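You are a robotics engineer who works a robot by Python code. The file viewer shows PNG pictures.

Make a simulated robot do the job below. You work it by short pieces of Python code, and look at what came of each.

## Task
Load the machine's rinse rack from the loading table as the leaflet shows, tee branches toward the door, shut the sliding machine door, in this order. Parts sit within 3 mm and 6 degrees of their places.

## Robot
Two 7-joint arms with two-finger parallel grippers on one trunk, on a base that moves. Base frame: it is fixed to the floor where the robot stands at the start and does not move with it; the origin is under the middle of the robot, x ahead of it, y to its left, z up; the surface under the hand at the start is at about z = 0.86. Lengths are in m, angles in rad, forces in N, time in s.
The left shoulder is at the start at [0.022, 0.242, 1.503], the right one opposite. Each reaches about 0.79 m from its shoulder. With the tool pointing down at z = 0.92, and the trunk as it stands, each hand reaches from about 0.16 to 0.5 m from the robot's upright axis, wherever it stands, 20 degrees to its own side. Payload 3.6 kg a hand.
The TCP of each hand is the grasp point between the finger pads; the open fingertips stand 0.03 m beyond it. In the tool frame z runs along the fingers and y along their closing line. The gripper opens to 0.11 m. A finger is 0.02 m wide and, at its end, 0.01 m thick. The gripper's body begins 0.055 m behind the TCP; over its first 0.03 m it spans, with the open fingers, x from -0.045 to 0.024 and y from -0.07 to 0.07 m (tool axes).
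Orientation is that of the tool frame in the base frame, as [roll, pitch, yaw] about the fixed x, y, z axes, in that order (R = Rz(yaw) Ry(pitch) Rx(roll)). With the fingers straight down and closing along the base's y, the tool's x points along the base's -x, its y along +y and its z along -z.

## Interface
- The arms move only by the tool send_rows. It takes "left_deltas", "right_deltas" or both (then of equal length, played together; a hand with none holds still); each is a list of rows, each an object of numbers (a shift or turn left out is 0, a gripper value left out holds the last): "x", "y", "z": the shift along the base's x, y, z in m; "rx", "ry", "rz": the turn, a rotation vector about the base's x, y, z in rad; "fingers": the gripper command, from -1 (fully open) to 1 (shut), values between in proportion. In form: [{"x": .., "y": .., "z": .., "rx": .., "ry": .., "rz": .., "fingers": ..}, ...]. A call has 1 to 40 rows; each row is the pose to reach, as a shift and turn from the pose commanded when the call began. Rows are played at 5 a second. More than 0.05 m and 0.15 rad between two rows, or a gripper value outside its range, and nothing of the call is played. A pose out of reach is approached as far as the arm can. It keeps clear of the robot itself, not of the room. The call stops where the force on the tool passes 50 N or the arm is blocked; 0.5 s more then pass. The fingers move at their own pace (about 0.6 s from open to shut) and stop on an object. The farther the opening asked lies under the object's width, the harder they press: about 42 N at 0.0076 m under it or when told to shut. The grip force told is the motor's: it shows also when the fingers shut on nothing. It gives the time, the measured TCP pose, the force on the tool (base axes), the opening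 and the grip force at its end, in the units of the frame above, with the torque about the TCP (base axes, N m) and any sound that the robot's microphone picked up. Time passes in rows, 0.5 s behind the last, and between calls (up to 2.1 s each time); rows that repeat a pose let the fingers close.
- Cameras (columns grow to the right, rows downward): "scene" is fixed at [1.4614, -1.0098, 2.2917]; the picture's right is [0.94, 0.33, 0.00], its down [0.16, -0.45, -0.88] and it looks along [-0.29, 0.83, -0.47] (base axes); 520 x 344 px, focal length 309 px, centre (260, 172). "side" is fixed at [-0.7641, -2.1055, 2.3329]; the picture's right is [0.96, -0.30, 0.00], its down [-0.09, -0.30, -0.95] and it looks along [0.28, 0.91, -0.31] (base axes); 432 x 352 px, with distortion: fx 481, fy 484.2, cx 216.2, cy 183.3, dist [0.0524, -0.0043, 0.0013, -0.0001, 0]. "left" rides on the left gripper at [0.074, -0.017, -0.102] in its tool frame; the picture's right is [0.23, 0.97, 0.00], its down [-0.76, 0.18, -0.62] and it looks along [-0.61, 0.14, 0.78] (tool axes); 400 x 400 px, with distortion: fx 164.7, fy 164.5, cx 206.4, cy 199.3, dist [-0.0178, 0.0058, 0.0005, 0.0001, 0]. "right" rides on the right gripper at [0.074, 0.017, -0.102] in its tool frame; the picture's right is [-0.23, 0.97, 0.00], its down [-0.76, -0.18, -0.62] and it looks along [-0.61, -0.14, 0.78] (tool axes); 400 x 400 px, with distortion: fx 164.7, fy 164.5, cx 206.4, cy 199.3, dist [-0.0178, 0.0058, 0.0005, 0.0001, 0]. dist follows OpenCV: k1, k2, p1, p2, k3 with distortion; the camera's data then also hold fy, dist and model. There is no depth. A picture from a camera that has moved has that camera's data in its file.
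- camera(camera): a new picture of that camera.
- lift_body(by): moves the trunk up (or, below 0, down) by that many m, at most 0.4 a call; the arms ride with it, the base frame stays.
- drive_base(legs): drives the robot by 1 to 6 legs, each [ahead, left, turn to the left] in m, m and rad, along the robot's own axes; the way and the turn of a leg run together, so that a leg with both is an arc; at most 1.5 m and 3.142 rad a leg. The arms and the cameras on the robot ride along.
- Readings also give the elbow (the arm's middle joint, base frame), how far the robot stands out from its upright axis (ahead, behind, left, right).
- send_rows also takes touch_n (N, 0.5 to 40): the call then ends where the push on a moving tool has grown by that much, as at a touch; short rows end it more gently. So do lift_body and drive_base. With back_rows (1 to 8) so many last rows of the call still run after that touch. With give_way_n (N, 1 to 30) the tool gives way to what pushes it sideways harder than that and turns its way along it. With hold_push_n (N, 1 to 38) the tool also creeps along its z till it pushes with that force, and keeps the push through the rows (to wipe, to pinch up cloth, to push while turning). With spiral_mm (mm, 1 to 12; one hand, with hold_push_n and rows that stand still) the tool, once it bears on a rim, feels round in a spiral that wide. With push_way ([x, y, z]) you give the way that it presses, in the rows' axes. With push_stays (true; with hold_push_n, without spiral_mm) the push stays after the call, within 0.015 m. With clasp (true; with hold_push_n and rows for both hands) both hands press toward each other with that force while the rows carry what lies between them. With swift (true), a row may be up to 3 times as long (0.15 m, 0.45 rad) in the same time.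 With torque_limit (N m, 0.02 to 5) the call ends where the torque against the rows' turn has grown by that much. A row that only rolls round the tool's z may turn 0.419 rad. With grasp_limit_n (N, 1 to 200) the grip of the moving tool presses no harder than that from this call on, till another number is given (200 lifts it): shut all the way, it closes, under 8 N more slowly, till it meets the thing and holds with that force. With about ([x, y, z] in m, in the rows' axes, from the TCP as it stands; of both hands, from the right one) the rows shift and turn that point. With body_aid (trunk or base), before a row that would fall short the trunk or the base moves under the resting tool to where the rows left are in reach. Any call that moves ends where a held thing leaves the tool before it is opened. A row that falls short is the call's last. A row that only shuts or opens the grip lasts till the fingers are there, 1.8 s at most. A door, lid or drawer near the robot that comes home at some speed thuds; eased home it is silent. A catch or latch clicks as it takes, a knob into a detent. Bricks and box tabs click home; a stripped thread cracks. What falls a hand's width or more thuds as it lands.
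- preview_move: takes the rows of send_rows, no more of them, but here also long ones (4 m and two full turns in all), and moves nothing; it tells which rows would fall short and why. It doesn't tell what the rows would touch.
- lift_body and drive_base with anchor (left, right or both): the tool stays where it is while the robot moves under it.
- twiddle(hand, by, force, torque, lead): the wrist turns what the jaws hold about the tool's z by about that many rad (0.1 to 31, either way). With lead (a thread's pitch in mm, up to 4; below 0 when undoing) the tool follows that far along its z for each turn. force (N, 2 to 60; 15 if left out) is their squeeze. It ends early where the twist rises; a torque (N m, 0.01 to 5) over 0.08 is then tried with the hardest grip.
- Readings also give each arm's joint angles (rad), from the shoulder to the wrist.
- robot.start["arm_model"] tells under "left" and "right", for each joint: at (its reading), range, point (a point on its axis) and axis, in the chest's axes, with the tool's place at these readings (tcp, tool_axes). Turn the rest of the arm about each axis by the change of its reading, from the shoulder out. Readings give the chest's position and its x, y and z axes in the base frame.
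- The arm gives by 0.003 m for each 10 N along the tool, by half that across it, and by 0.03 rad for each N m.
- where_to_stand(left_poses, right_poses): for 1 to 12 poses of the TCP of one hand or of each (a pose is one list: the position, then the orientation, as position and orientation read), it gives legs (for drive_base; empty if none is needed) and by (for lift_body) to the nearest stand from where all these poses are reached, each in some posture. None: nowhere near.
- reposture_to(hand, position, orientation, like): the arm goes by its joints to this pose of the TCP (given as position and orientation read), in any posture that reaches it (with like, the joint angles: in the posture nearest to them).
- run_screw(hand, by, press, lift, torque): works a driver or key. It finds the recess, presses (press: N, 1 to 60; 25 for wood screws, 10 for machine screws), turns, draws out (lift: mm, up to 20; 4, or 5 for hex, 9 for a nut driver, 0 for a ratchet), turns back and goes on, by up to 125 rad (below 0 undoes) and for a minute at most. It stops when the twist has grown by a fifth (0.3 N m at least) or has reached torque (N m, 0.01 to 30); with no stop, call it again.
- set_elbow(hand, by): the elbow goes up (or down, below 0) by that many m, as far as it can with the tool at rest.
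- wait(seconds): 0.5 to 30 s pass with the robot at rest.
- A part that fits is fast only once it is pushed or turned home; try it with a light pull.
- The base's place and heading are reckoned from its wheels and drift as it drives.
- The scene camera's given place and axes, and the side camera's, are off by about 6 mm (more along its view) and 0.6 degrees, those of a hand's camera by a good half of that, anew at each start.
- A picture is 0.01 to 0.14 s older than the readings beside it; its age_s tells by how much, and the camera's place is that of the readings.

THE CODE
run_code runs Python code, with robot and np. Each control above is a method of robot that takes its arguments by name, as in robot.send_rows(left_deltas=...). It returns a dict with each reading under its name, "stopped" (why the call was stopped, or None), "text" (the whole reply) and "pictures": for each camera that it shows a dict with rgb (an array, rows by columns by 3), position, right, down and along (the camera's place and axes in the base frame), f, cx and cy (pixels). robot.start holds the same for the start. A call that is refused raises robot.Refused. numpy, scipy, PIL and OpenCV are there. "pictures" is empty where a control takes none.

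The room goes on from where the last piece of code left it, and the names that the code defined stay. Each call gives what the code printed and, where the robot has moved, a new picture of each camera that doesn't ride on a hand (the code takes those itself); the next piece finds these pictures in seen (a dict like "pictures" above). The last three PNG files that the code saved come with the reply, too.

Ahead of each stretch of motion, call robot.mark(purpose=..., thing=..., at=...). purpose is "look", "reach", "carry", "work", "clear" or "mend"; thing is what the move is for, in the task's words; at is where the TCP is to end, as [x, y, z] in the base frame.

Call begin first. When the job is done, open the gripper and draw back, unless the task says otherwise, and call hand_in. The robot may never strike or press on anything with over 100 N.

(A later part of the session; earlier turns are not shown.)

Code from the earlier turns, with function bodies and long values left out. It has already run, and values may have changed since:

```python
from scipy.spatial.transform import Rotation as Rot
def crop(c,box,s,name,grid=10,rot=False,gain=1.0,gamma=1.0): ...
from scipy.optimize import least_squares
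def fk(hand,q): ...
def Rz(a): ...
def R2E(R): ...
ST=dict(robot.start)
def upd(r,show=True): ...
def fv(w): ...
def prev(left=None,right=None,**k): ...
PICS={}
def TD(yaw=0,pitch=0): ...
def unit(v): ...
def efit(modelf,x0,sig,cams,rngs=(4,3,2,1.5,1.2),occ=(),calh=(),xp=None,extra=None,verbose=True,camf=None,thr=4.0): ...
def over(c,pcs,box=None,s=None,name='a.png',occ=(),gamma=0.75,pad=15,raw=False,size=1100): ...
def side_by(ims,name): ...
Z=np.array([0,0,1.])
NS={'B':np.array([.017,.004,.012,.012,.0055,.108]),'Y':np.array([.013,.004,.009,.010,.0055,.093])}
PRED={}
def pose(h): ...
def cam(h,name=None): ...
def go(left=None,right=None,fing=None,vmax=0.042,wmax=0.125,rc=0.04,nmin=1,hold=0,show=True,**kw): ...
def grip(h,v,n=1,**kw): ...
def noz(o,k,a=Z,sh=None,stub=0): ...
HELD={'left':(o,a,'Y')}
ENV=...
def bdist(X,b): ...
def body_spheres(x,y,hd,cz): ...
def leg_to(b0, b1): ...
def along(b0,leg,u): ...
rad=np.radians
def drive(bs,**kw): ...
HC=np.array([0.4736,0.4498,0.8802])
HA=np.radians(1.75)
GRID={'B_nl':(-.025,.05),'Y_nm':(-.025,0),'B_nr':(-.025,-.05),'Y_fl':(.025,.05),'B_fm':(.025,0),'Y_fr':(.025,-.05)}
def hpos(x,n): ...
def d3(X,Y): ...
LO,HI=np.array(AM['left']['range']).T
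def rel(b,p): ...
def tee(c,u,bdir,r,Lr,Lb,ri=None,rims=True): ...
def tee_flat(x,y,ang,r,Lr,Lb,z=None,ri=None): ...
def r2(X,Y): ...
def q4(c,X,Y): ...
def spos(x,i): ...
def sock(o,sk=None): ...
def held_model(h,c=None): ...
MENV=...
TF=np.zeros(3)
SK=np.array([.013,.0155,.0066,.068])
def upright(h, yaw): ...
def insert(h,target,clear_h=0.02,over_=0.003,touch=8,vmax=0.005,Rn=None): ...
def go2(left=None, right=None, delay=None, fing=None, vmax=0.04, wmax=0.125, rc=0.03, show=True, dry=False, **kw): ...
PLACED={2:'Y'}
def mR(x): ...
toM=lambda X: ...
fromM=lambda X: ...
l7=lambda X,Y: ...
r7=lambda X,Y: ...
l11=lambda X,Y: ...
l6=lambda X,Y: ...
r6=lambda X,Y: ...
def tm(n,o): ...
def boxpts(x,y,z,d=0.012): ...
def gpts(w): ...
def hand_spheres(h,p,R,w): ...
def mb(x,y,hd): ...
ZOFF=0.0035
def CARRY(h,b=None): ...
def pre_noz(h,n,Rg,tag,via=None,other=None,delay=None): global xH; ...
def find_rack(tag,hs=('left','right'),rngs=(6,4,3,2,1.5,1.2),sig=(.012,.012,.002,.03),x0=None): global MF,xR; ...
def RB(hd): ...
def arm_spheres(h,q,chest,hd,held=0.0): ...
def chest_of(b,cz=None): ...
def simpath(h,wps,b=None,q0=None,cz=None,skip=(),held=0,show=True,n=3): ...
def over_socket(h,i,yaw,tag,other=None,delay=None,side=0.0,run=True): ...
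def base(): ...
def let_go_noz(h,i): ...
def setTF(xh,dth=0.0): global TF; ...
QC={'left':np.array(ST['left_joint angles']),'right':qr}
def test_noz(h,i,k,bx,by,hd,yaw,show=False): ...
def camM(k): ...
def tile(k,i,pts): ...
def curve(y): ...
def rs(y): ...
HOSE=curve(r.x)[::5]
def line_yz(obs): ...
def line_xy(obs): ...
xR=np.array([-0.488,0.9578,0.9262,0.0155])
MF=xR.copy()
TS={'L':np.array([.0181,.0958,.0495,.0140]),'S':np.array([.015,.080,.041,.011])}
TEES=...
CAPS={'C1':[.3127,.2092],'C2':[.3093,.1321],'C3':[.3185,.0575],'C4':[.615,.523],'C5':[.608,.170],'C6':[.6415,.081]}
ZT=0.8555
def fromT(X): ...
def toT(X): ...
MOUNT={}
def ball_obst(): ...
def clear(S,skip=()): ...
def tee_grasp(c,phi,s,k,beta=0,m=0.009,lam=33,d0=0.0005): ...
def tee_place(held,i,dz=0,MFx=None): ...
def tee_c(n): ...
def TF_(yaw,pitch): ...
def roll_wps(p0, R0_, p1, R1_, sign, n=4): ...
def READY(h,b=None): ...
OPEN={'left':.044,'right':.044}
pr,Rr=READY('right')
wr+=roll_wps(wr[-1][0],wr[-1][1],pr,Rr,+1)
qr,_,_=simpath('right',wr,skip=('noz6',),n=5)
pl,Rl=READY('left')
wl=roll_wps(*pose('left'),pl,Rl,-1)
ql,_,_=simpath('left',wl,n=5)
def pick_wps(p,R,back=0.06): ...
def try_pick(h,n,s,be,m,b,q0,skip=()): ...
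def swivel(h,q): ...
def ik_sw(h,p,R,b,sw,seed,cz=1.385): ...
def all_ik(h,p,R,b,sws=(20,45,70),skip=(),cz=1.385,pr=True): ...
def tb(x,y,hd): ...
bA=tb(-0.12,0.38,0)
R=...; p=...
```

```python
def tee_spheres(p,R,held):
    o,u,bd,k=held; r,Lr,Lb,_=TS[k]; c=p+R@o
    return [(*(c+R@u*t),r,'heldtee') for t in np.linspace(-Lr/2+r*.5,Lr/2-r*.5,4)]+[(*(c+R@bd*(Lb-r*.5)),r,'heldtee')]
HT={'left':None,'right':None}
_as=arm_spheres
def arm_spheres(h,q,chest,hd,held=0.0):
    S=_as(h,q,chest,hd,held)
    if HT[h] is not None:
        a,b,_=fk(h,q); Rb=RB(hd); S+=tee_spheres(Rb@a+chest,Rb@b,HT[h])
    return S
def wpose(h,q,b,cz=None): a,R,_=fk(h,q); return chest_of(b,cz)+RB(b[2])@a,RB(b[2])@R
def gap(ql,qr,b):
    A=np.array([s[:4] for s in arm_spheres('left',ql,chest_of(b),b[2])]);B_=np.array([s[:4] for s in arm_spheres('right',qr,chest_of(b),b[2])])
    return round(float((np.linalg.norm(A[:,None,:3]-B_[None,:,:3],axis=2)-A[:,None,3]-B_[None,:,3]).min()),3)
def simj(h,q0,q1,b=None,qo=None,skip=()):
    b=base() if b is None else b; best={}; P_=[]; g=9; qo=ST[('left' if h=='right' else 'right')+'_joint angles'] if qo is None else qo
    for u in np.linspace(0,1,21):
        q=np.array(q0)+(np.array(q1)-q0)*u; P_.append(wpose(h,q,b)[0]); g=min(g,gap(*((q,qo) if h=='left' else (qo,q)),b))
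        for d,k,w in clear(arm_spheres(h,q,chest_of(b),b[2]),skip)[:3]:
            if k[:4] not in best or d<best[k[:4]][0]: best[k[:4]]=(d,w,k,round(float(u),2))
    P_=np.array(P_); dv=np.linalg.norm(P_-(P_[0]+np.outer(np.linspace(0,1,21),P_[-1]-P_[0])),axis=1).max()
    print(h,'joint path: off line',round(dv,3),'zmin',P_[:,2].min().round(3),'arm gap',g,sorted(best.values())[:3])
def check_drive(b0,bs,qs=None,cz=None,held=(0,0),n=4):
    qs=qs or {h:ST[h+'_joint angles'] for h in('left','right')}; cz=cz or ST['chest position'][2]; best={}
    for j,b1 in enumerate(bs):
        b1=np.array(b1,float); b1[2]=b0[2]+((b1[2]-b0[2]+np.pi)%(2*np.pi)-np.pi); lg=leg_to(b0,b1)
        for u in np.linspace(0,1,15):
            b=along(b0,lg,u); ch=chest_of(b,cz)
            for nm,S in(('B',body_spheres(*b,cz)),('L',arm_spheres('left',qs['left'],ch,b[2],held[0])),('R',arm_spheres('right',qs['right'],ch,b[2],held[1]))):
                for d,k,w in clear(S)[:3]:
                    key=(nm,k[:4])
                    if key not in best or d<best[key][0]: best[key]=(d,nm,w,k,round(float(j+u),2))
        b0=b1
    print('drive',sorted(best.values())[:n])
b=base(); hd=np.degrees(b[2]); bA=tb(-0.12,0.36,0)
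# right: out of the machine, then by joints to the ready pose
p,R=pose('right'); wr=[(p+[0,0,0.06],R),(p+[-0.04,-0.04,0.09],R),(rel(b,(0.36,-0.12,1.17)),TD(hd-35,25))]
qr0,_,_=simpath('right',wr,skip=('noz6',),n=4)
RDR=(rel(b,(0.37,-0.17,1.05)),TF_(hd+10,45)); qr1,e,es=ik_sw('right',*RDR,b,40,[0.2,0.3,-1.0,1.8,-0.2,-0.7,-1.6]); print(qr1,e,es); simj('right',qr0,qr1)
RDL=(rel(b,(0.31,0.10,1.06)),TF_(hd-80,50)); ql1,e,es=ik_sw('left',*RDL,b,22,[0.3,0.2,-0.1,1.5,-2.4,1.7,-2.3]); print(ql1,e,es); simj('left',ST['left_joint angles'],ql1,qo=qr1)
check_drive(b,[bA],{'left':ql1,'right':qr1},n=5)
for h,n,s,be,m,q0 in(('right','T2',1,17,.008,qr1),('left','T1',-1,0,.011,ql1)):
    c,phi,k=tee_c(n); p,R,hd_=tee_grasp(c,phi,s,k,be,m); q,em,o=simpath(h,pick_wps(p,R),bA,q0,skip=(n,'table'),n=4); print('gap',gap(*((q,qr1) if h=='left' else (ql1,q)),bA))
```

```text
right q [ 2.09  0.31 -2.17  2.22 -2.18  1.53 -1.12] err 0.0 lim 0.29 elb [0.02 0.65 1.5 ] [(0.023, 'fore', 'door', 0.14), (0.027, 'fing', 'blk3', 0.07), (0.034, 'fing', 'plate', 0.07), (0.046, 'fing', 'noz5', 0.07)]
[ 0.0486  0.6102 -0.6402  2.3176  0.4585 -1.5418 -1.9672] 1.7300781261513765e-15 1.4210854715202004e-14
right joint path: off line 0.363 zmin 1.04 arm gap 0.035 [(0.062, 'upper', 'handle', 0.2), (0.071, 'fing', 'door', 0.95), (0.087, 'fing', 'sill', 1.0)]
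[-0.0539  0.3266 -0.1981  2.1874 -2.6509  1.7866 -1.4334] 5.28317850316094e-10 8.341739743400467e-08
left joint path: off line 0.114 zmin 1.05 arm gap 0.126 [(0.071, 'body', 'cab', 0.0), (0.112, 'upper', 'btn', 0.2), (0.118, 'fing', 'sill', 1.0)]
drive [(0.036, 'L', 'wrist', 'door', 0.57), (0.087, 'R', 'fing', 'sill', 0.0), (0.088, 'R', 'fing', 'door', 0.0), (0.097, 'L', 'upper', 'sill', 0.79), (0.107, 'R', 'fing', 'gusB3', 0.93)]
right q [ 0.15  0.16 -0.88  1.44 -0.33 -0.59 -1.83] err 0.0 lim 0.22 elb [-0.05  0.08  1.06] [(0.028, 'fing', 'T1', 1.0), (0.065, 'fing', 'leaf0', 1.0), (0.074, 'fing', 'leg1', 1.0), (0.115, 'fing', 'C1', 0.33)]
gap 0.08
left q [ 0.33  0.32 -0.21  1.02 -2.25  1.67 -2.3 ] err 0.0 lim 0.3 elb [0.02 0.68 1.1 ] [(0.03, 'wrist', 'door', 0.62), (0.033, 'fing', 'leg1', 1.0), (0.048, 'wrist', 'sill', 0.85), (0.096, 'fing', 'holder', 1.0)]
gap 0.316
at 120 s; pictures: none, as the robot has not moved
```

```python
MT=np.array([-0.4845,0.9655,0.9262,0.026])
def TF_from_MF():
    global TF
    th=MF[3]-MT[3]; TF=np.r_[(MF[:3]-Rz(th)@MT[:3])[:2],th]
def MF_from_TF():
    global MF,xR
    MF=np.r_[fromT(MT[:3]),MT[3]+TF[2]]; xR=MF.copy()
TF_from_MF(); print(TF)
bA=tb(-0.12,0.35,0)
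def pick_wps(p,R,back=0.045): return [(p-R[:,2]*(back+.015)+[0,0,.05],R),(p-R[:,2]*back+[0,0,.008],R),(p,R)]
p,R=pose('right'); wr=[(p+[0,0,0.06],R),(p+[-0.04,-0.04,0.09],R),(rel(b,(0.36,-0.16,1.14)),TD(hd-20,25))]
qr0,_,_=simpath('right',wr,skip=('noz6',),n=4)
RDL=(rel(b,(0.29,0.09,1.06)),TF_(hd-80,50)); ql1,e,es=ik_sw('left',*RDL,b,22,[0.3,0.2,-0.1,1.5,-2.4,1.7,-2.3]); print(ql1,e,es); simj('left',ST['left_joint angles'],ql1,qo=qr0)
check_drive(b,[bA],{'left':ql1,'right':qr0},n=5)
c,phi,k=tee_c('T2'); p,R,hd_=tee_grasp(c,phi,1,k,17,.008); w=pick_wps(p,R)
for sw in(35,50,65):
    q,e,es=ik_sw('right',w[0][0],R,bA,sw,[0.3,0.3,-1,1.7,-0.3,-0.7,-1.7]); print(q.round(2)); simj('right',qr0,q,bA,ql1)
```

```text
[-0.0137 -0.0127 -0.0105]
right q [ 2.08  0.46 -2.32  2.34 -2.39  1.37 -1.25] err 0.0 lim 0.17 elb [0.07 0.63 1.49] [(0.023, 'fore', 'door', 0.14), (0.027, 'fing', 'blk3', 0.07), (0.034, 'fing', 'plate', 0.07), (0.046, 'fing', 'noz5', 0.07)]
[-0.1059  0.3359 -0.2315  2.2484 -2.6683  1.7486 -1.3864] 9.437852998696635e-15 1.4388490399142029e-12
left joint path: off line 0.112 zmin 1.05 arm gap 0.106 [(0.071, 'body', 'cab', 0.0), (0.114, 'upper', 'btn', 0.2), (0.12, 'fing', 'jambL', 0.0)]
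drive [(0.064, 'L', 'wrist', 'door', 0.57), (0.104, 'L', 'upper', 'sill', 0.79), (0.105, 'R', 'upper', 'handle', 0.0), (0.109, 'R', 'body', 'door', 0.07), (0.126, 'B', 'base', 'sill', 0.43)]
[ 0.25  0.4  -1.14  1.86 -0.16 -1.   -1.54]
right joint path: off line 0.279 zmin 0.961 arm gap -0.018 [(0.062, 'fing', 'T2', 1.0), (0.072, 'fing', 'table', 1.0), (0.098, 'fing', 'leaf0', 1.0)]
[ 0.46  0.46 -1.4   1.86 -0.14 -1.11 -1.25]
right joint path: off line 0.247 zmin 0.961 arm gap -0.023 [(0.062, 'fing', 'T2', 1.0), (0.072, 'fing', 'table', 1.0), (0.098, 'fing', 'leaf0', 1.0)]
[ 0.68  0.46 -1.67  1.86 -0.09 -1.22 -0.98]
right joint path: off line 0.22 zmin 0.961 arm gap -0.003 [(0.062, 'fing', 'T2', 1.0), (0.072, 'fing', 'table', 1.0), (0.098, 'fing', 'leaf0', 1.0)]
at 120 s; pictures: none, as the robot has not moved
```

```python
def offline(h,q0,q1):
    P_=np.array([fk(h,np.array(q0)+(np.array(q1)-q0)*u)[0] for u in np.linspace(0,1,15)]); d=unit(P_[-1]-P_[0]); V=P_-P_[0]; t=np.clip(V@d,0,np.linalg.norm(P_[-1]-P_[0]))
    return np.linalg.norm(V-np.outer(t,d),axis=1).max(),P_[:,1].max()
pre=p-R[:,2]*0.07+[0,0,0.085]; Rpre=R
qT,e,es=ik_sw('right',pre,Rpre,bA,60,[0.6,0.4,-1.6,1.8,-0.1,-1.2,-1.0]); print(qT)
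p0,R0r=pose('right'); res=[]
for yaw in(-20,10,30,50):
    for pit in(10,25,45):
        for yy in(-0.22,-0.12):
            w=[(p0+[0,0,0.06],R0r),(p0+[-0.04,-0.04,0.09],R0r),(rel(b,(0.36,yy,1.12)),TD(hd+yaw,pit))]
            q,em,o=simpath('right',w,skip=('noz6',),show=False)
            if em<0.002: res.append((np.round(offline('right',q,qT),3).tolist(),yaw,pit,yy,q.round(2),o[0]))
for r_ in sorted(res,key=lambda r:r[0])[:8]: print(r_)
```

```text
[ 0.6425  0.5073 -1.5644  2.0164  0.0083 -1.3094 -1.098 ]
([0.108, -0.008], 50, 45, -0.22, array([ 2.02,  1.27, -2.53,  2.35, -2.46,  0.41, -2.64]), (0.007, 'body', 'door', 0.44))
([0.126, 0.02], 50, 25, -0.22, array([ 2.14,  1.02, -2.52,  2.31, -2.1 ,  0.73, -2.86]), (0.002, 'body', 'door', 0.52))
([0.145, 0.049], 30, 10, -0.22, array([ 2.12,  0.82, -2.44,  2.24, -2.  ,  1.01, -2.58]), (0.001, 'body', 'door', 0.52))
([0.149, 0.036], 30, 25, -0.22, array([ 2.13,  0.95, -2.53,  2.38, -2.42,  0.87, -2.27]), (0.007, 'body', 'door', 0.52))
([0.153, 0.055], 10, 10, -0.22, array([ 2.09,  0.81, -2.4 ,  2.26, -2.08,  1.1 , -2.19]), (0.006, 'body', 'door', 0.53))
([0.162, 0.063], -20, 10, -0.22, array([ 2.04,  0.77, -2.34,  2.25, -2.14,  1.25, -1.68]), (0.016, 'body', 'door', 0.53))
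([0.172, 0.055], 10, 25, -0.22, array([ 2.11,  0.84, -2.51,  2.42, -2.57,  1.07, -1.82]), (0.012, 'body', 'door', 0.53))
([0.185, 0.091], 50, 10, -0.12, array([ 2.01,  0.53, -2.28,  2.16, -1.91,  0.98, -2.71]), (0.023, 'fore', 'door', 0.07))
at 120 s; pictures: none, as the robot has not moved
```

```python
wr=[(p0+[0,0,0.06],R0r),(p0+[-0.04,-0.04,0.09],R0r),(p0+[-0.05,-0.19,0.09],TD(hd-25,25)),(rel(b,(0.33,-0.20,1.11)),TD(hd+20,20))]
q,em,o=simpath('right',wr,skip=('noz6',),n=4); print(offline('right',q,qT)); prev(right=wr)
assert em<0.002 and o[0][0]>0.018
let_go_noz('right',5)
p0,R0r=pose('right'); go(right=wr,vmax=0.036,rc=0.025,fing={'right':(fv(0.046),0.5)}); assert not ST['stopped']
cam('right','R30');cam('left','L30')
def repost(h,p,R,like,show=True):
    PRED.clear(); return upd(robot.reposture_to(hand=h,position=[float(v) for v in p],orientation=[float(v) for v in R2E(R)],like=[float(v) for v in like]),show)
simj('left',ST['left_joint angles'],ql1)
robot.mark(purpose='reach',thing='large tee',at=[0.285,0.53,0.885])
repost('left',*RDL,ql1)
check_drive(base(),[bA],n=5)
side_by([crop(PICS['L30'],(10,100,210,220),4,None,grid=20,gamma=.6),crop(PICS['R30'],(160,100,400,220),4,None,grid=20,gamma=.6)],'a.png')
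```

```text
right q [ 2.08  0.81 -2.49  2.45 -2.5   1.03 -1.95] err 0.0 lim 0.06 elb [0.16 0.58 1.46] [(0.023, 'fore', 'door', 0.1), (0.028, 'fing', 'blk3', 0.05), (0.034, 'fing', 'plate', 0.05), (0.046, 'fing', 'noz5', 0.05)]
(np.float64(0.1807956323120065), np.float64(0.0608949425080067))
16 rows: every row is in reach
t 124.7 stopped: None base [-0.3016, 0.3414, 1.556] chest z 1.38 out [0.388, 0.284, 0.573, 0.54]
  left [-0.53    0.7132  1.1714] [ 3.138  0.444 -1.589] F [0.1, -0.3, 0.5] open 0.0213 0.0 q [ 1.9   1.07 -2.06  2.46 -2.55  1.5  -2.08] elb [-0.8   0.55  1.41]
  right [-0.0943  0.6744  1.1115] [ 3.137  0.357 -1.247] F [0.7, 0.1, 0.2] open 0.0453 0.1 q [ 2.    0.86 -2.42  2.45 -2.55  1.1  -1.99] elb [0.17 0.58 1.44]
  >> right joints allow a turn about the tool's z of: [5.76, -1.047]
left joint path: off line 0.112 zmin 1.055 arm gap 0.145 [(0.073, 'body', 'cab', 0.0), (0.115, 'upper', 'btn', 0.2), (0.122, 'fing', 'jambL', 0.0)]
t 128.3 stopped: None base [-0.3015, 0.3414, 1.556] chest z 1.3785 out [0.364, 0.284, 0.443, 0.54]
  left [-0.3854  0.6434  1.0607] [ 3.14  -0.877  0.156] F [-0.2, -0.3, 0.8] open 0.0213 0.0 q [-0.05  0.46 -0.32  2.25 -2.55  1.6  -1.24] elb [-0.67  0.39  1.09]
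  right [-0.0931  0.674   1.1105] [ 3.137  0.357 -1.252] F [0.4, -0.3, -0.5] open 0.0453 0.1 q [ 2.    0.86 -2.42  2.45 -2.55  1.1  -1.99] elb [0.17 0.58 1.44]
drive [(0.063, 'L', 'wrist', 'door', 0.57), (0.102, 'L', 'upper', 'sill', 0.79), (0.126, 'R', 'body', 'door', 0.0), (0.128, 'B', 'base', 'sill', 0.43), (0.132, 'L', 'wrist', 'cab', 0.07)]
at 128 s; pictures: scene, side, a.png
```

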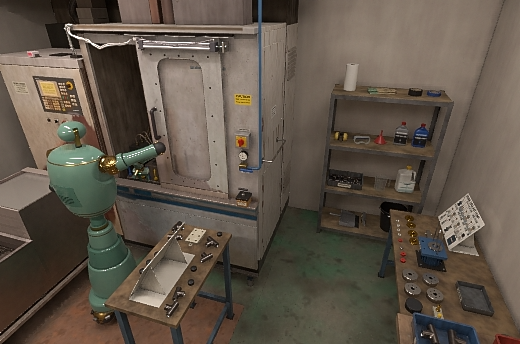

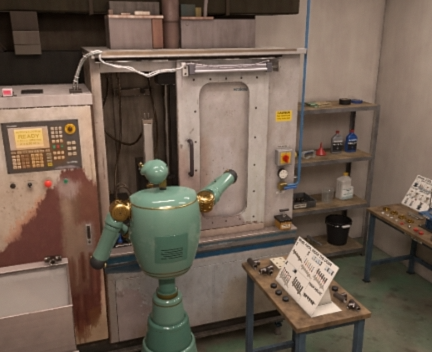

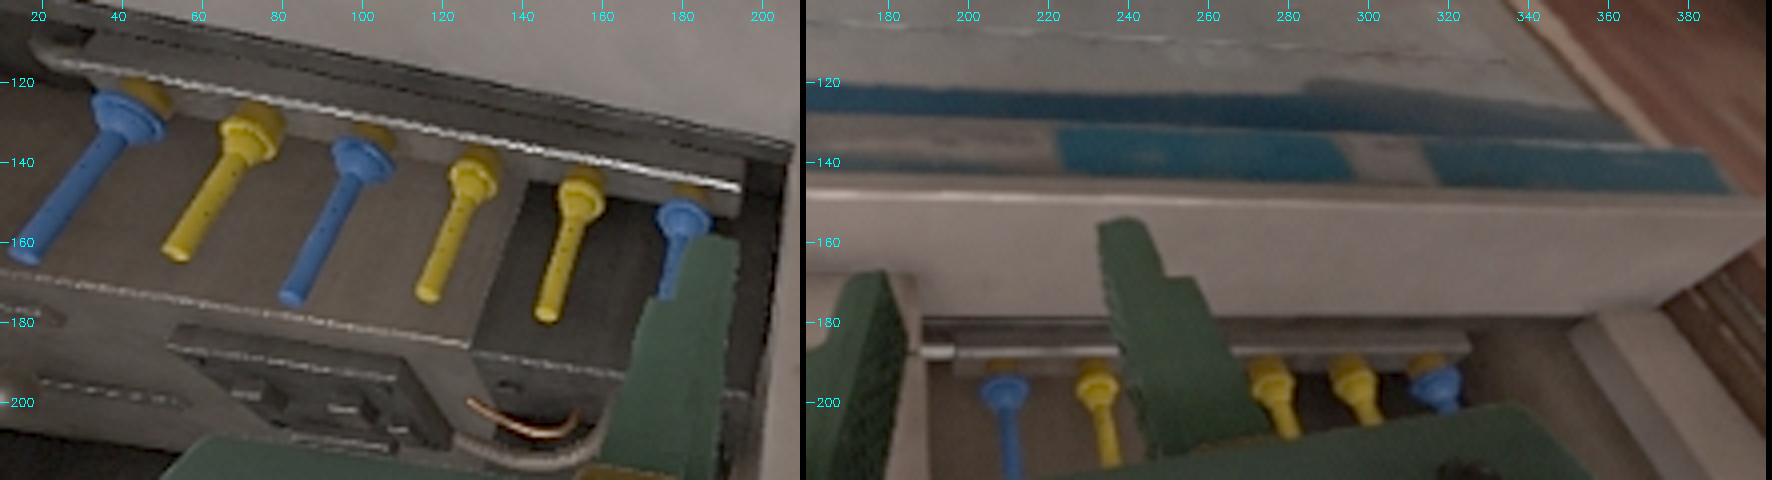

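```python
drive([bA])
a=cam('left','A_l'); c=cam('right','A_r')
def tee_w(n,dx=(0,0,0),z=None,ri=True):
    c_,phi,k=tee_c(n); r,Lr,Lb,rb_=TS[k]; return tee_flat(c_[0]+dx[0],c_[1]+dx[1],phi+dx[2],r,Lr,Lb,z=z)
def capm(o,r=.019,hh=.016): return [(np.array(o,float),Z,0,hh,r,r,'s01')]
def table_model(x):
    Rt=Rz(x[2]); f=lambda X:Rt@np.array(X,float)+np.r_[x[:2],0]; p=[]
    for n,(x_,y_,a_,k) in TEES.items():
        if n in USE: P_=f([x_,y_,0]); p+=tee_flat(P_[0],P_[1],a_+x[2],*TS[k][:3])
    for n in GRID: p.append((f(hpos(np.r_[HC[:2],0.8787,HA],n)),Z,0,0.001,.0066,.0066,'0n'))
    return p
USE=['T1','T2']
side_by([over(a,table_model(TF),box=(0,0,400,260),s=2,name=None),over(c,table_model(TF),box=(0,0,400,260),s=2,name=None)],'a.png')
```

```text
t 132.3 stopped: None base [-0.1262, 0.3366, 0.013] chest z 1.3787 out [0.364, 0.303, 0.443, 0.539]
  left [0.1684 0.4292 1.0602] [-3.14  -0.874 -1.391] F [0.4, -0.4, 0.6] open 0.0213 0.1 q [-0.05  0.47 -0.32  2.25 -2.55  1.6  -1.24] elb [-0.1   0.71  1.09]
  right [0.2072 0.1398 1.1109] [ 3.141  0.349 -2.791] F [0.3, 0.1, 0.8] open 0.0453 0.1 q [ 2.    0.85 -2.42  2.45 -2.54  1.11 -2.  ] elb [ 0.12 -0.13  1.44]
at 132 s; pictures: scene, side, a.png
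```

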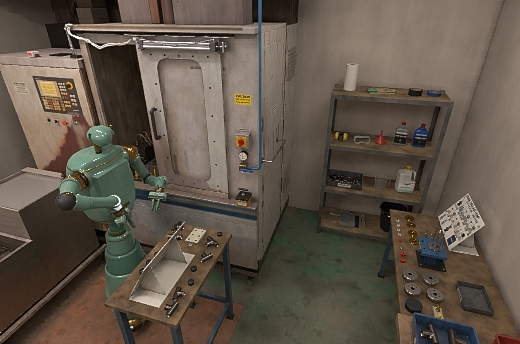

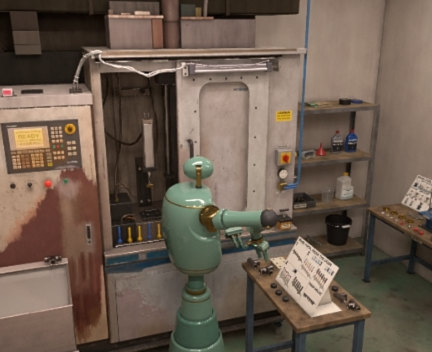

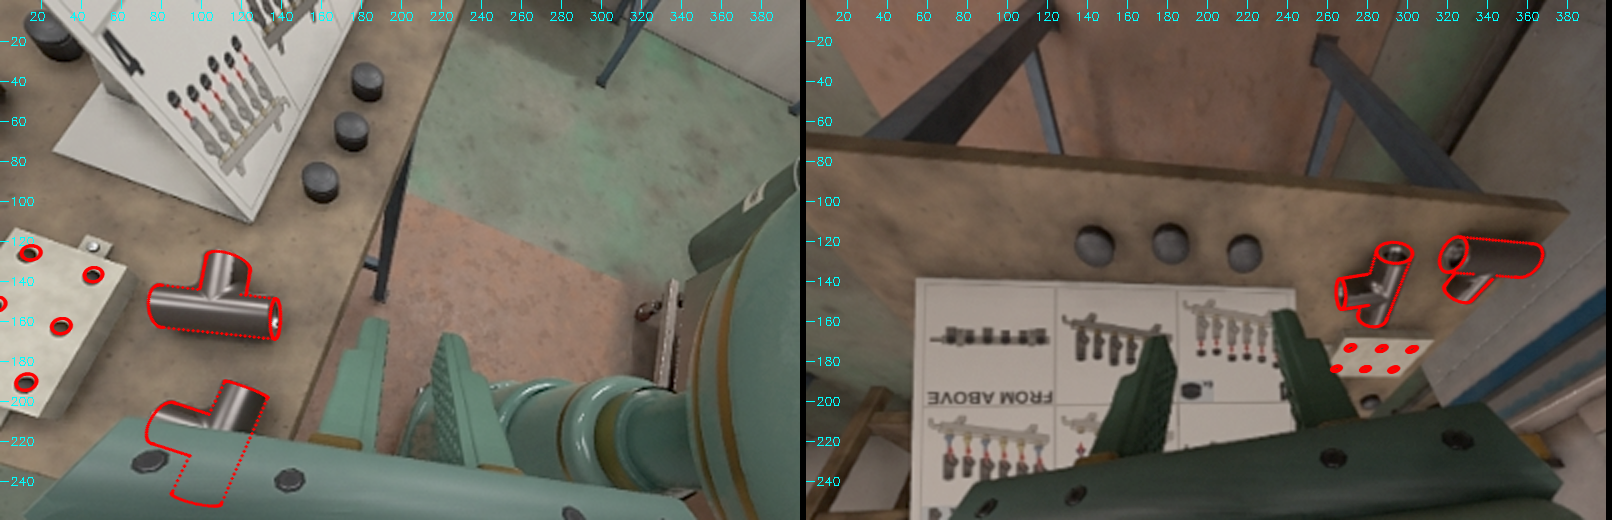

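```python
def find_table(cs,sig=(.01,.01,.02),rngs=(4,3,2,1.5,1.2),occ=()):
    global TF
    x,sd=efit(table_model,TF,sig,cs,rngs=rngs,occ=occ); print('table',x,'moved',(x-TF)*1000); TF=x; MF_from_TF()
find_table([a,c])
def fit_tee(n,cs,sz=.0012,show=True,sig=(.003,.003,.04),occ=(),rngs=(3,2,1.5,1.2)):
    c_,phi,k=tee_c(n); m=lambda x:tee_flat(x[0],x[1],x[2],*TS[k][:3],z=x[3])
    x,sd=efit(m,[c_[0],c_[1],phi,ZT],[*sig,sz],cs,rngs=rngs,occ=occ); print(n,x,'moved mm',(x[:2]-c_[:2])*1000,'deg',np.degrees(x[2]-phi),'sd',sd*1000)
    if show: side_by([over(cc_,m(x),name=None,size=1200//len(cs) if len(cs)>1 else 900,gamma=.6,pad=20) for cc_ in cs],'a.png')
    P_=toT([x[0],x[1],0]); TEES[n][:3]=[P_[0],P_[1],x[2]-TF[2]]; return np.array([x[0],x[1],x[3]+TS[k][0]]),x[2],k
c_,phi,k=tee_c('T1'); p,R,hd_=tee_grasp(c_,phi,-1,k,0,.011); w=pick_wps(p,R)
q,em,o=simpath('left',w,skip=('T1','table','leg1'),n=4); prev(left=w)
robot.mark(purpose='reach',thing='large tee',at=list(p))
go(left=w[:2],fing={'left':fv(0.05)},vmax=0.03,rc=0.02)
a=cam('left','T1a'); tc_=fit_tee('T1',[a])
```

```text
fit n,med px [(278, 0.35), (246, 0.66)]
table [-0.0051 -0.0187  0.009 ] moved [ 8.5658 -5.9932 19.4817]
left q [ 0.34  0.41 -0.36  1.02 -2.06  1.57 -2.26] err 0.0 lim 0.34 elb [0.01 0.69 1.11] [(0.031, 'upper', 'door', 0.62), (0.051, 'wrist', 'sill', 0.92), (0.096, 'fing', 'holder', 1.0), (0.107, 'fing', 'T2', 1.0)]
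10 rows: every row is in reach
t 135.1 stopped: None base [-0.1263, 0.3367, 0.013] chest z 1.3791 out [0.471, 0.303, 0.456, 0.538]
  left [0.2831 0.5677 0.9219] [-3.137 -0.995 -1.539] F [-0.1, 0.0, 0.3] open 0.0507 0.0 q [ 0.32  0.51 -0.34  1.13 -2.02  1.64 -2.23] elb [0.   0.72 1.12]
  right [0.2085 0.1407 1.1119] [ 3.141  0.349 -2.791] F [-0.2, -0.7, 0.0] open 0.0453 0.0 q [ 2.01  0.85 -2.42  2.45 -2.53  1.11 -2.  ] elb [ 0.12 -0.12  1.44]
  >> left joints allow a turn about the tool's z of: [0.698, -5.585]
fit n,med px [(113, 0.38)]
T1 [0.2862 0.4773 0.0265 0.8587] moved mm [ 0.0425 -0.0519] deg -0.29472142600599455 sd [0.1105 0.3172 3.2439 0.3951]
at 135 s; pictures: scene, side, a.png
```

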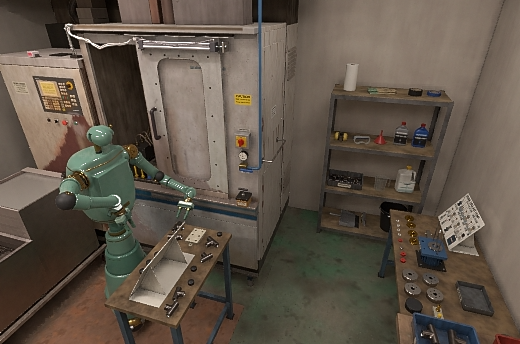

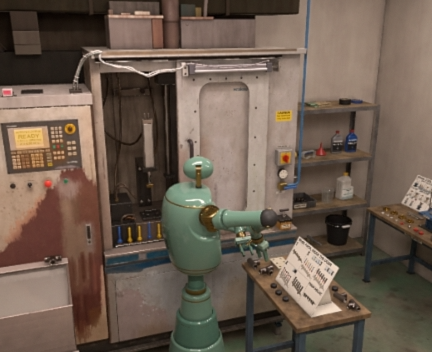

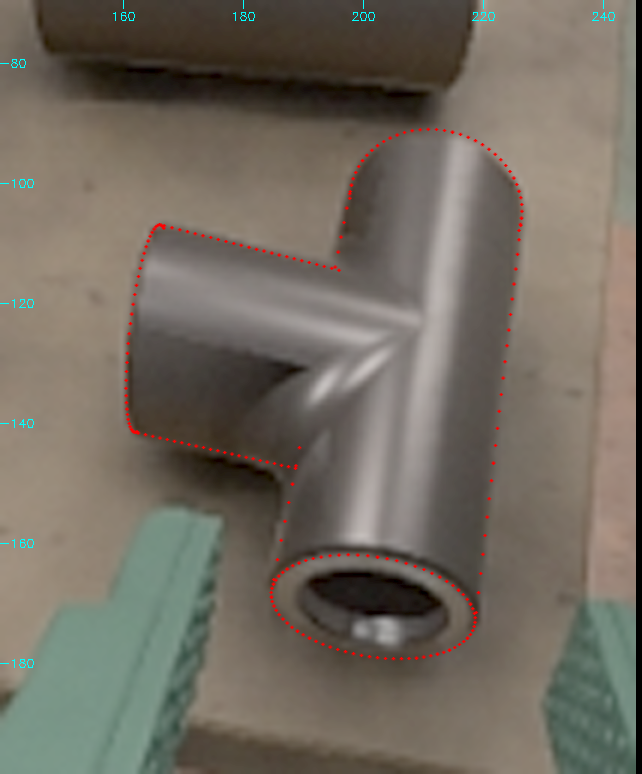

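```python
c1,f1,_=tee_c('T1'); c2,f2,_=tee_c('T2')
m2=lambda x:tee_flat(*x[0:3],*x[7:10],z=x[6],ri=x[10])+tee_flat(*x[3:6],*x[7:10],z=x[6],ri=x[10])
x,sd=efit(m2,[c1[0],c1[1],f1,c2[0],c2[1],f2,0.857,*TS['L'][:3],.0135],[.003,.003,.03]*2+[.004,.001,.003,.002,.001],[PICS['A_l'],PICS['T1a']],rngs=(2,1.5,1.2,1.2)); print(x,sd*1000)
side_by([over(PICS[k_],m2(x),name=None,size=900,gamma=.6) for k_ in('A_l','T1a')],'a.png')
```

```text
fit n,med px [(186, 0.27), (232, 0.23)]
[ 0.2862  0.4768  0.0235  0.3373  0.3734 -1.2863  0.8566  0.0187  0.0945  0.0496  0.0138] [0.1078 0.1415 2.3385 0.1092 0.1919 2.7786 0.2119 0.0754 0.1706 0.185  0.1504]
at 135 s; pictures: a.png
```

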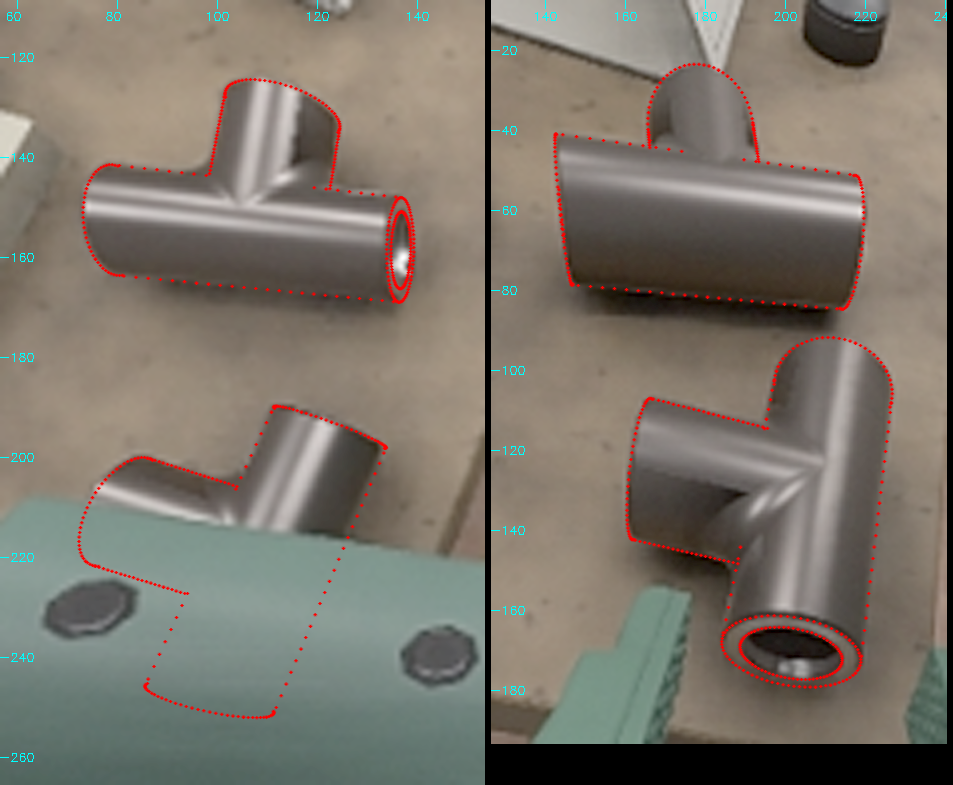

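```python
TS['L']=np.array([.0186,.0947,.0496,.0135]); ZT=0.8567
P_=toT([x[3],x[4],0]); TEES['T2'][:3]=[P_[0],P_[1],x[5]-TF[2]]
_tg=tee_grasp
def tee_grasp(c,phi,s,k,beta=0,m=0.009,lam=33):
    r,Lr,Lb,_=TS[k]; d0=min(0.0005,Lr/2-r-0.0035-m/np.tan(rad(lam))-0.021*np.sin(rad(lam))); return _tg(c,phi,s,k,beta,m,lam,d0)
cT=np.array([x[0],x[1],ZT+TS['L'][0]]); p,R,hd_=tee_grasp(cT,x[2],-1,'L',0,.011); print(hd_)
go(left=[(p-R[:,2]*0.025+[0,0,.002],R),(p,R)],vmax=0.012,rc=0.008,touch_n=6)
a=cam('left','T1b'); cT,phi,k=fit_tee('T1',[a]); pp,Rp=pose('left'); print('tee in tool',Rp.T@(cT-pp),'planned',hd_[0])
```

```text
(array([ 0.017 , -0.    ,  0.0521]), array([0.5446, 0.    , 0.8387]), array([ 0., -1.,  0.]), 'L')
t 137.7 stopped: None base [-0.1263, 0.3367, 0.013] chest z 1.3791 out [0.474, 0.303, 0.426, 0.538]
  left [0.2846 0.5282 0.8916] [-3.14  -0.997 -1.553] F [-0.4, -0.2, -0.3] open 0.0507 0.0 q [ 0.36  0.41 -0.39  1.01 -2.04  1.57 -2.27] elb [0.01 0.69 1.11]
  right [0.2085 0.1407 1.1119] [ 3.141  0.349 -2.791] F [-0.6, 0.0, -0.4] open 0.0453 0.0 q [ 2.01  0.85 -2.42  2.45 -2.53  1.11 -2.  ] elb [ 0.12 -0.12  1.44]
  >> left joints allow a turn about the tool's z of: [0.698, -5.585]
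fit n,med px [(97, 0.22)]
T1 [0.2869 0.4763 0.0175 0.8569] moved mm [ 0.7077 -0.9117] deg -0.5146932313524208 sd [0.0894 0.1795 2.4209 0.2116]
tee in tool [ 0.0164 -0.0011  0.0518] planned [ 0.017  -0.      0.0521]
at 138 s; pictures: scene, side, a.png
```

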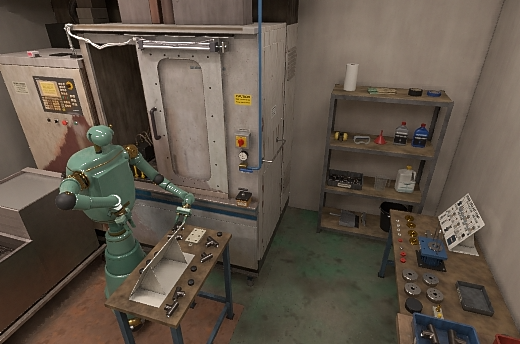

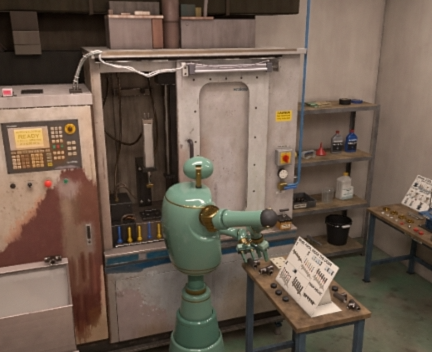

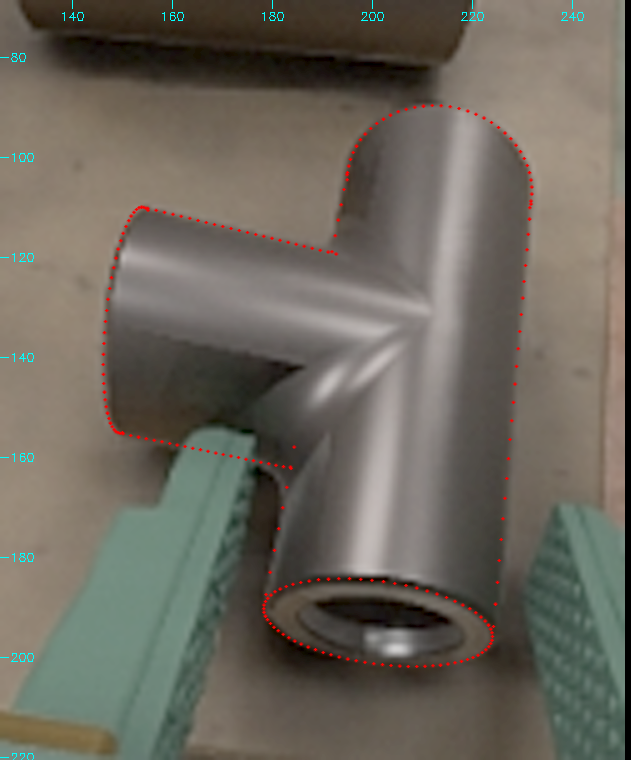

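```python
def held_tee_model(p,R,held,ri=False):
    o,u,bd,k=held; r,Lr,Lb,rb_=TS[k]; return tee(p+R@o,R@u,R@bd,r,Lr,Lb,ri=rb_ if ri else None)
def held_model(h,c=None):
    p,R=c['tcp'] if c else pose(h)
    if HT[h] is not None: return held_tee_model(p,R,HT[h])
    if HELD.get(h) is None: return []
    o,a,k=HELD[h][:3]; return noz(p+R@o,k,R@a,stub=.016)
def fit_held_tee(h,c,held,sig=(.0015,.0015,.0015,.03,.03,.03),name='a.png'):
    p,R=c['tcp']; o,u,bd,k=held; Lr=TS[k][1]; piv=o-u*(Lr/2-.01)
    def hh(x):
        Q=Rot.from_rotvec(x[3:]).as_matrix(); return (piv+x[:3]+Q@(o-piv),Q@u,Q@bd,k)
    ex=lambda x:np.array([(piv+x[:3])[1]/0.0005,hh(x)[1][1]/0.008])
    x,sd=efit(lambda x:held_tee_model(p,R,hh(x),True),np.zeros(6),sig,[c],rngs=(3,2,1.5,1.2),extra=ex); n=hh(x)
    print('in hand shift mm',(n[0]-o)*1000,'turn deg',np.degrees(x[3:]).round(2),'sd',np.degrees(sd[3:]).round(2))
    im=over(c,held_tee_model(p,R,n,True),name=name,size=700,gamma=.6); return n,im
r=grip('left',1); c=cam('left','T1c'); HT['left'],i1=fit_held_tee('left',c,hd_)
p,R=pose('left'); robot.mark(purpose='carry',thing='large tee',at=list(p+[0,0,.09]))
r=go(left=[(p+[0,0,0.09],R)],vmax=0.025,hold=2); print(r['left_moment'])
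c=cam('left','T1d'); HT['left'],i2=fit_held_tee('left',c,HT['left']); side_by([i1,i2],'a.png'); TEES.pop('T1')
```

```text
t 138.6 stopped: None base [-0.1263, 0.3367, 0.013] chest z 1.3791 out [0.474, 0.303, 0.427, 0.538]
  left [0.2853 0.5293 0.891 ] [ 3.14  -0.997 -1.55 ] F [0.2, 0.7, -0.2] open 0.0373 42.2 q [ 0.36  0.41 -0.39  1.01 -2.04  1.57 -2.27] elb [0.01 0.69 1.11]
  right [0.2085 0.1408 1.1119] [ 3.141  0.349 -2.791] F [0.7, 0.6, 0.0] open 0.0453 0.0 q [ 2.01  0.85 -2.42  2.45 -2.53  1.11 -2.  ] elb [ 0.12 -0.12  1.44]
  >> left joints allow a turn about the tool's z of: [0.698, -5.585]
fit n,med px [(113, 0.22)]
in hand shift mm [-0.2996 -0.3    -0.0138] turn deg [0.41 0.28 0.3 ] sd [0.25 0.23 0.28]
t 140.2 stopped: None base [-0.1263, 0.3367, 0.013] chest z 1.3791 out [0.472, 0.303, 0.461, 0.538]
  left [0.2844 0.5277 0.9805] [ 3.134 -0.989 -1.546] F [-0.1, 0.3, -5.6] open 0.0373 41.9 q [ 0.3   0.52 -0.34  1.42 -2.07  1.64 -1.98] elb [-0.    0.72  1.12]
  right [0.2088 0.1408 1.1118] [ 3.141  0.349 -2.791] F [-0.7, -0.5, -0.2] open 0.0453 0.0 q [ 2.01  0.85 -2.42  2.45 -2.53  1.11 -2.  ] elb [ 0.12 -0.12  1.44]
  >> left joints allow a turn about the tool's z of: [1.047, -5.411]
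[0.23, 0.06, 0.01]
fit n,med px [(112, 0.2)]
in hand shift mm [-0.1624  0.323   0.0476] turn deg [ 0.3  -0.14  0.1 ] sd [0.25 0.21 0.27]
at 140 s; pictures: scene, side, a.png
```

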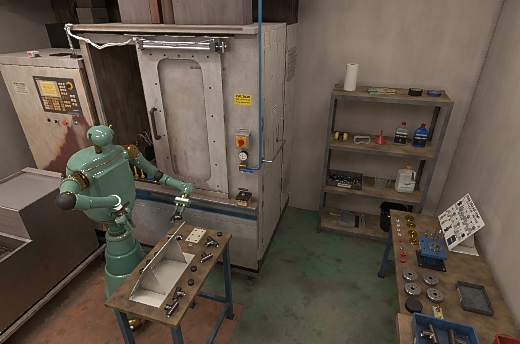

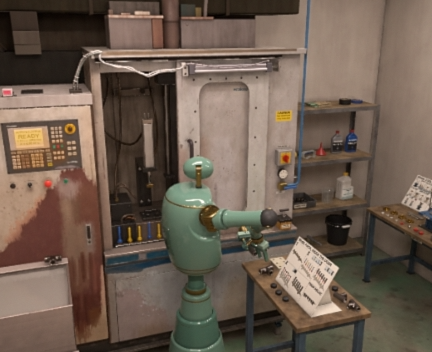

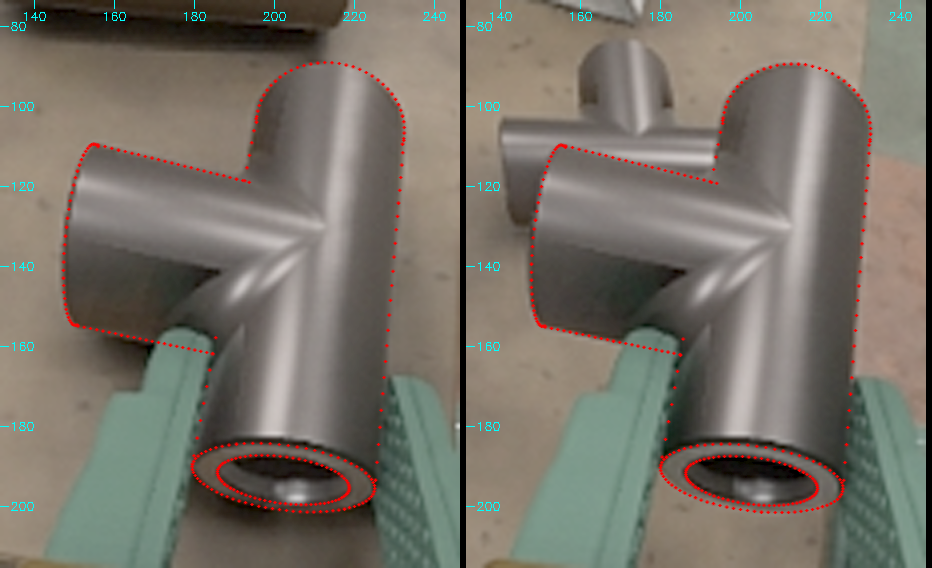

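```python
def tee_carry(h,b=None,held=None,xyz=(0.31,0.13,1.09)):
    b=base() if b is None else b; held=held or HT[h]; _,R=tee_place(held,0,MFx=np.array([0,0,0,b[2]-np.pi/2]))
    return rel(b,(xyz[0],xyz[1]*(1 if h=='left' else -1),xyz[2])),R
b=base(); OPEN['left']=0.038; OPEN['right']=0.046
pc,Rc_=tee_carry('left'); sols=all_ik('left',pc,Rc_,b,sws=(30,45,60),cz=1.379)
for sw,q in sols:
    if q[5]<0: simj('left',ST['left_joint angles'],q)
QL=[q for sw,q in sols if q[5]<0 and sw==45][0]
c_,phi,k=tee_c('T2'); p,R,hdR=tee_grasp(c_,phi,1,k,17,.008); pre=p-R[:,2]*0.07+[0,0,0.085]
for sw in(40,60):
    qT,e,es=ik_sw('right',pre,R,b,sw,[0.6,0.4,-1.6,1.8,-0.1,-1.2,-1.0],1.379); print(qT.round(2),offline('right',ST['right_joint angles'],qT)); simj('right',ST['right_joint angles'],qT,qo=QL)
def place_wps(h,i,held,MFx=None):
    t,R=tee_place(held,i,MFx=MFx); k=held[3]; up_=NS['B' if k=='L' else 'Y'][5]+ZOFF-0.008+0.014
    Rm=Rz((MF if MFx is None else MFx)[3]); side={0:0.04,5:-0.04}.get(i,0)
    return [(t+Rm@[side,-0.13,up_+0.005],R),(t+[0,0,up_],R),(t+[0,0,up_*.5],R),(t,R)]
pr_,Rr_=tee_carry('right',held=hdR); QR,e,es=ik_sw('right',pr_,Rr_,b,45,QL,1.379); print(QR.round(2),e)
HT['right']=hdR
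for bx,by in((.08,-.56),(.12,-.56),(.16,-.56),(.12,-.53)):
    bb=mb(bx,by,90); print(bx,by,clear(body_spheres(*bb,1.379)+arm_spheres('left',QL,chest_of(bb),bb[2])+arm_spheres('right',QR,chest_of(bb),bb[2]))[:2])
    for h,i,q0,qo in(('left',3,QL,QR),('right',0,QR,QL)):
        q,em,o=simpath(h,place_wps(h,i,HT[h]),bb,q0,skip=('noz%d'%(i+1),),n=5); print('     gap',gap(*((q,qo) if h=='left' else (qo,q)),bb))
HT['right']=None
```

```text
sw 30 [ 0.19  0.45 -0.3   2.26  1.86 -2.25  0.08] lim 0.26 [(0.069, 'door', 'upper'), (0.117, 'sill', 'upper')]
   sw 30 [ 0.2   0.46 -0.32  2.26 -2.86  2.22  1.64] lim 0.0 [(0.064, 'door', 'upper'), (0.117, 'sill', 'upper')]
   sw 45 [ 0.3   0.66 -0.49  2.26  1.78 -1.92  0.  ] lim 0.26 [(0.016, 'door', 'upper'), (0.116, 'handle', 'upper')]
   sw 45 [ 0.3   0.66 -0.49  2.26 -2.6   1.92  1.91] lim 0.26 [(0.016, 'door', 'upper'), (0.116, 'handle', 'upper')]
   sw 60 [ 0.48  0.84 -0.74  2.26  1.73 -1.61 -0.05] lim 0.26 [(-0.024, 'door', 'upper'), (0.083, 'handle', 'upper')]
   sw 60 [ 0.48  0.84 -0.74  2.26 -2.37  1.61  2.13] lim 0.26 [(-0.024, 'door', 'upper'), (0.083, 'handle', 'upper')]
left joint path: off line 0.263 zmin 0.979 arm gap 0.253 [(0.048, 'upper', 'door', 0.0), (0.08, 'heldtee', 'T2', 0.0), (0.09, 'heldtee', 'table', 0.0)]
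left joint path: off line 0.261 zmin 0.979 arm gap 0.25 [(0.016, 'upper', 'door', 1.0), (0.08, 'heldtee', 'T2', 0.0), (0.09, 'heldtee', 'table', 0.0)]
left joint path: off line 0.26 zmin 0.979 arm gap 0.246 [(-0.024, 'upper', 'door', 1.0), (0.08, 'heldtee', 'T2', 0.0), (0.083, 'upper', 'handle', 1.0)]
[ 0.32  0.47 -1.22  2.06 -0.04 -1.22 -1.45] (np.float64(0.21420400020644423), np.float64(0.07475990697953566))
right joint path: off line 0.228 zmin 1.013 arm gap 0.011 [(0.107, 'fing', 'T2', 1.0), (0.124, 'fing', 'table', 1.0), (0.127, 'fing', 'leaf2', 1.0)]
[ 0.65  0.52 -1.57  2.06  0.02 -1.36 -1.07] (np.float64(0.1796988877725917), np.float64(0.055609538721682034))
right joint path: off line 0.194 zmin 1.013 arm gap 0.028 [(0.107, 'fing', 'T2', 1.0), (0.124, 'fing', 'table', 1.0), (0.127, 'fing', 'leaf2', 1.0)]
[ 0.23  0.67 -0.49  2.35  1.57 -1.83  0.25] 1.8160667044451206e-14
0.08 -0.56 [(0.039, 'cab', 'wrist'), (0.07, 'sill', 'heldtee')]
left q [ 1.2  -0.33 -0.93  0.22  1.66 -1.29 -0.87] err 0.0116 lim 0.07 elb [-0.53  0.68  1.28] [(0.014, 'wrist', 'cab', 0.15), (0.018, 'body', 'hose', 1.0), (0.026, 'fore', 'jambL', 0.75), (0.032, 'fing', 'blk3', 0.95), (0.034, 'heldtee', 'sill', 1.0)]
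     gap 0.14
right q [ 0.91 -0.12 -0.69  0.85  1.24 -1.43 -0.33] err 0.0 lim 0.2 elb [-0.22  0.67  1.2 ] [(0.004, 'fing', 'blk1', 1.0), (0.007, 'body', 'hose', 1.0), (0.033, 'fing', 'noz2', 1.0), (0.037, 'heldtee', 'sill', 1.0), (0.045, 'heldtee', 'jambL', 0.72)]
     gap 0.148
0.12 -0.56 [(0.04, 'cab', 'wrist'), (0.07, 'sill', 'heldtee')]
left q [ 1.1  -0.24 -0.63  0.4   1.4  -1.43 -0.82] err 0.0001 lim 0.16 elb [-0.52  0.68  1.25] [(0.009, 'body', 'hose', 1.0), (0.024, 'fing', 'blk3', 1.0), (0.027, 'body', 'plate', 1.0), (0.029, 'fore', 'jambL', 0.74), (0.029, 'wrist', 'cab', 0.11)]
     gap 0.163
right q [ 0.99 -0.23 -0.72  0.67  1.2  -1.32 -0.38] err 0.0001 lim 0.17 elb [-0.22  0.67  1.22] [(0.004, 'fing', 'blk1', 1.0), (0.007, 'body', 'hose', 1.0), (0.033, 'fing', 'noz2', 1.0), (0.037, 'heldtee', 'sill', 1.0), (0.045, 'heldtee', 'jambL', 0.74)]
     gap 0.136
0.16 -0.56 [(0.05, 'cab', 'wrist'), (0.07, 'sill', 'heldtee')]
left q [ 1.   -0.11 -0.61  0.65  1.43 -1.56 -0.72] err 0.0001 lim 0.29 elb [-0.52  0.67  1.22] [(0.009, 'body', 'hose', 1.0), (0.024, 'fing', 'blk3', 1.0), (0.027, 'body', 'plate', 1.0), (0.033, 'cam', 'noz2', 1.0), (0.034, 'fore', 'jambL', 0.72)]
     gap 0.178
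right q [ 1.19 -0.35 -1.22  0.31  1.69 -1.06 -0.51] err 0.0021 lim 0.05 elb [-0.22  0.68  1.27] [(0.006, 'fing', 'blk1', 1.0), (0.008, 'body', 'hose', 1.0), (0.032, 'fing', 'noz2', 1.0), (0.036, 'heldtee', 'sill', 1.0), (0.045, 'heldtee', 'jambL', 0.75)]
     gap 0.116
0.12 -0.53 [(0.01, 'cab', 'wrist'), (0.051, 'sill', 'heldtee')]
left q [ 0.92 -0.14 -0.66  0.82  1.38 -1.57 -0.57] err 0.0 lim 0.26 elb [-0.55  0.69  1.2 ] [(0.006, 'wrist', 'cab', 0.05), (0.009, 'body', 'hose', 1.0), (0.018, 'fore', 'jambL', 0.74), (0.024, 'fing', 'blk3', 1.0), (0.027, 'body', 'plate', 1.0)]
     gap 0.136
right q [ 0.87 -0.16 -0.75  0.95  1.18 -1.43 -0.21] err 0.0 lim 0.19 elb [-0.2   0.69  1.19] [(0.004, 'fing', 'blk1', 1.0), (0.007, 'body', 'hose', 1.0), (0.033, 'fing', 'noz2', 1.0), (0.037, 'heldtee', 'sill', 1.0), (0.045, 'heldtee', 'jambL', 0.74)]
     gap 0.107
at 140 s; pictures: none, as the robot has not moved
```

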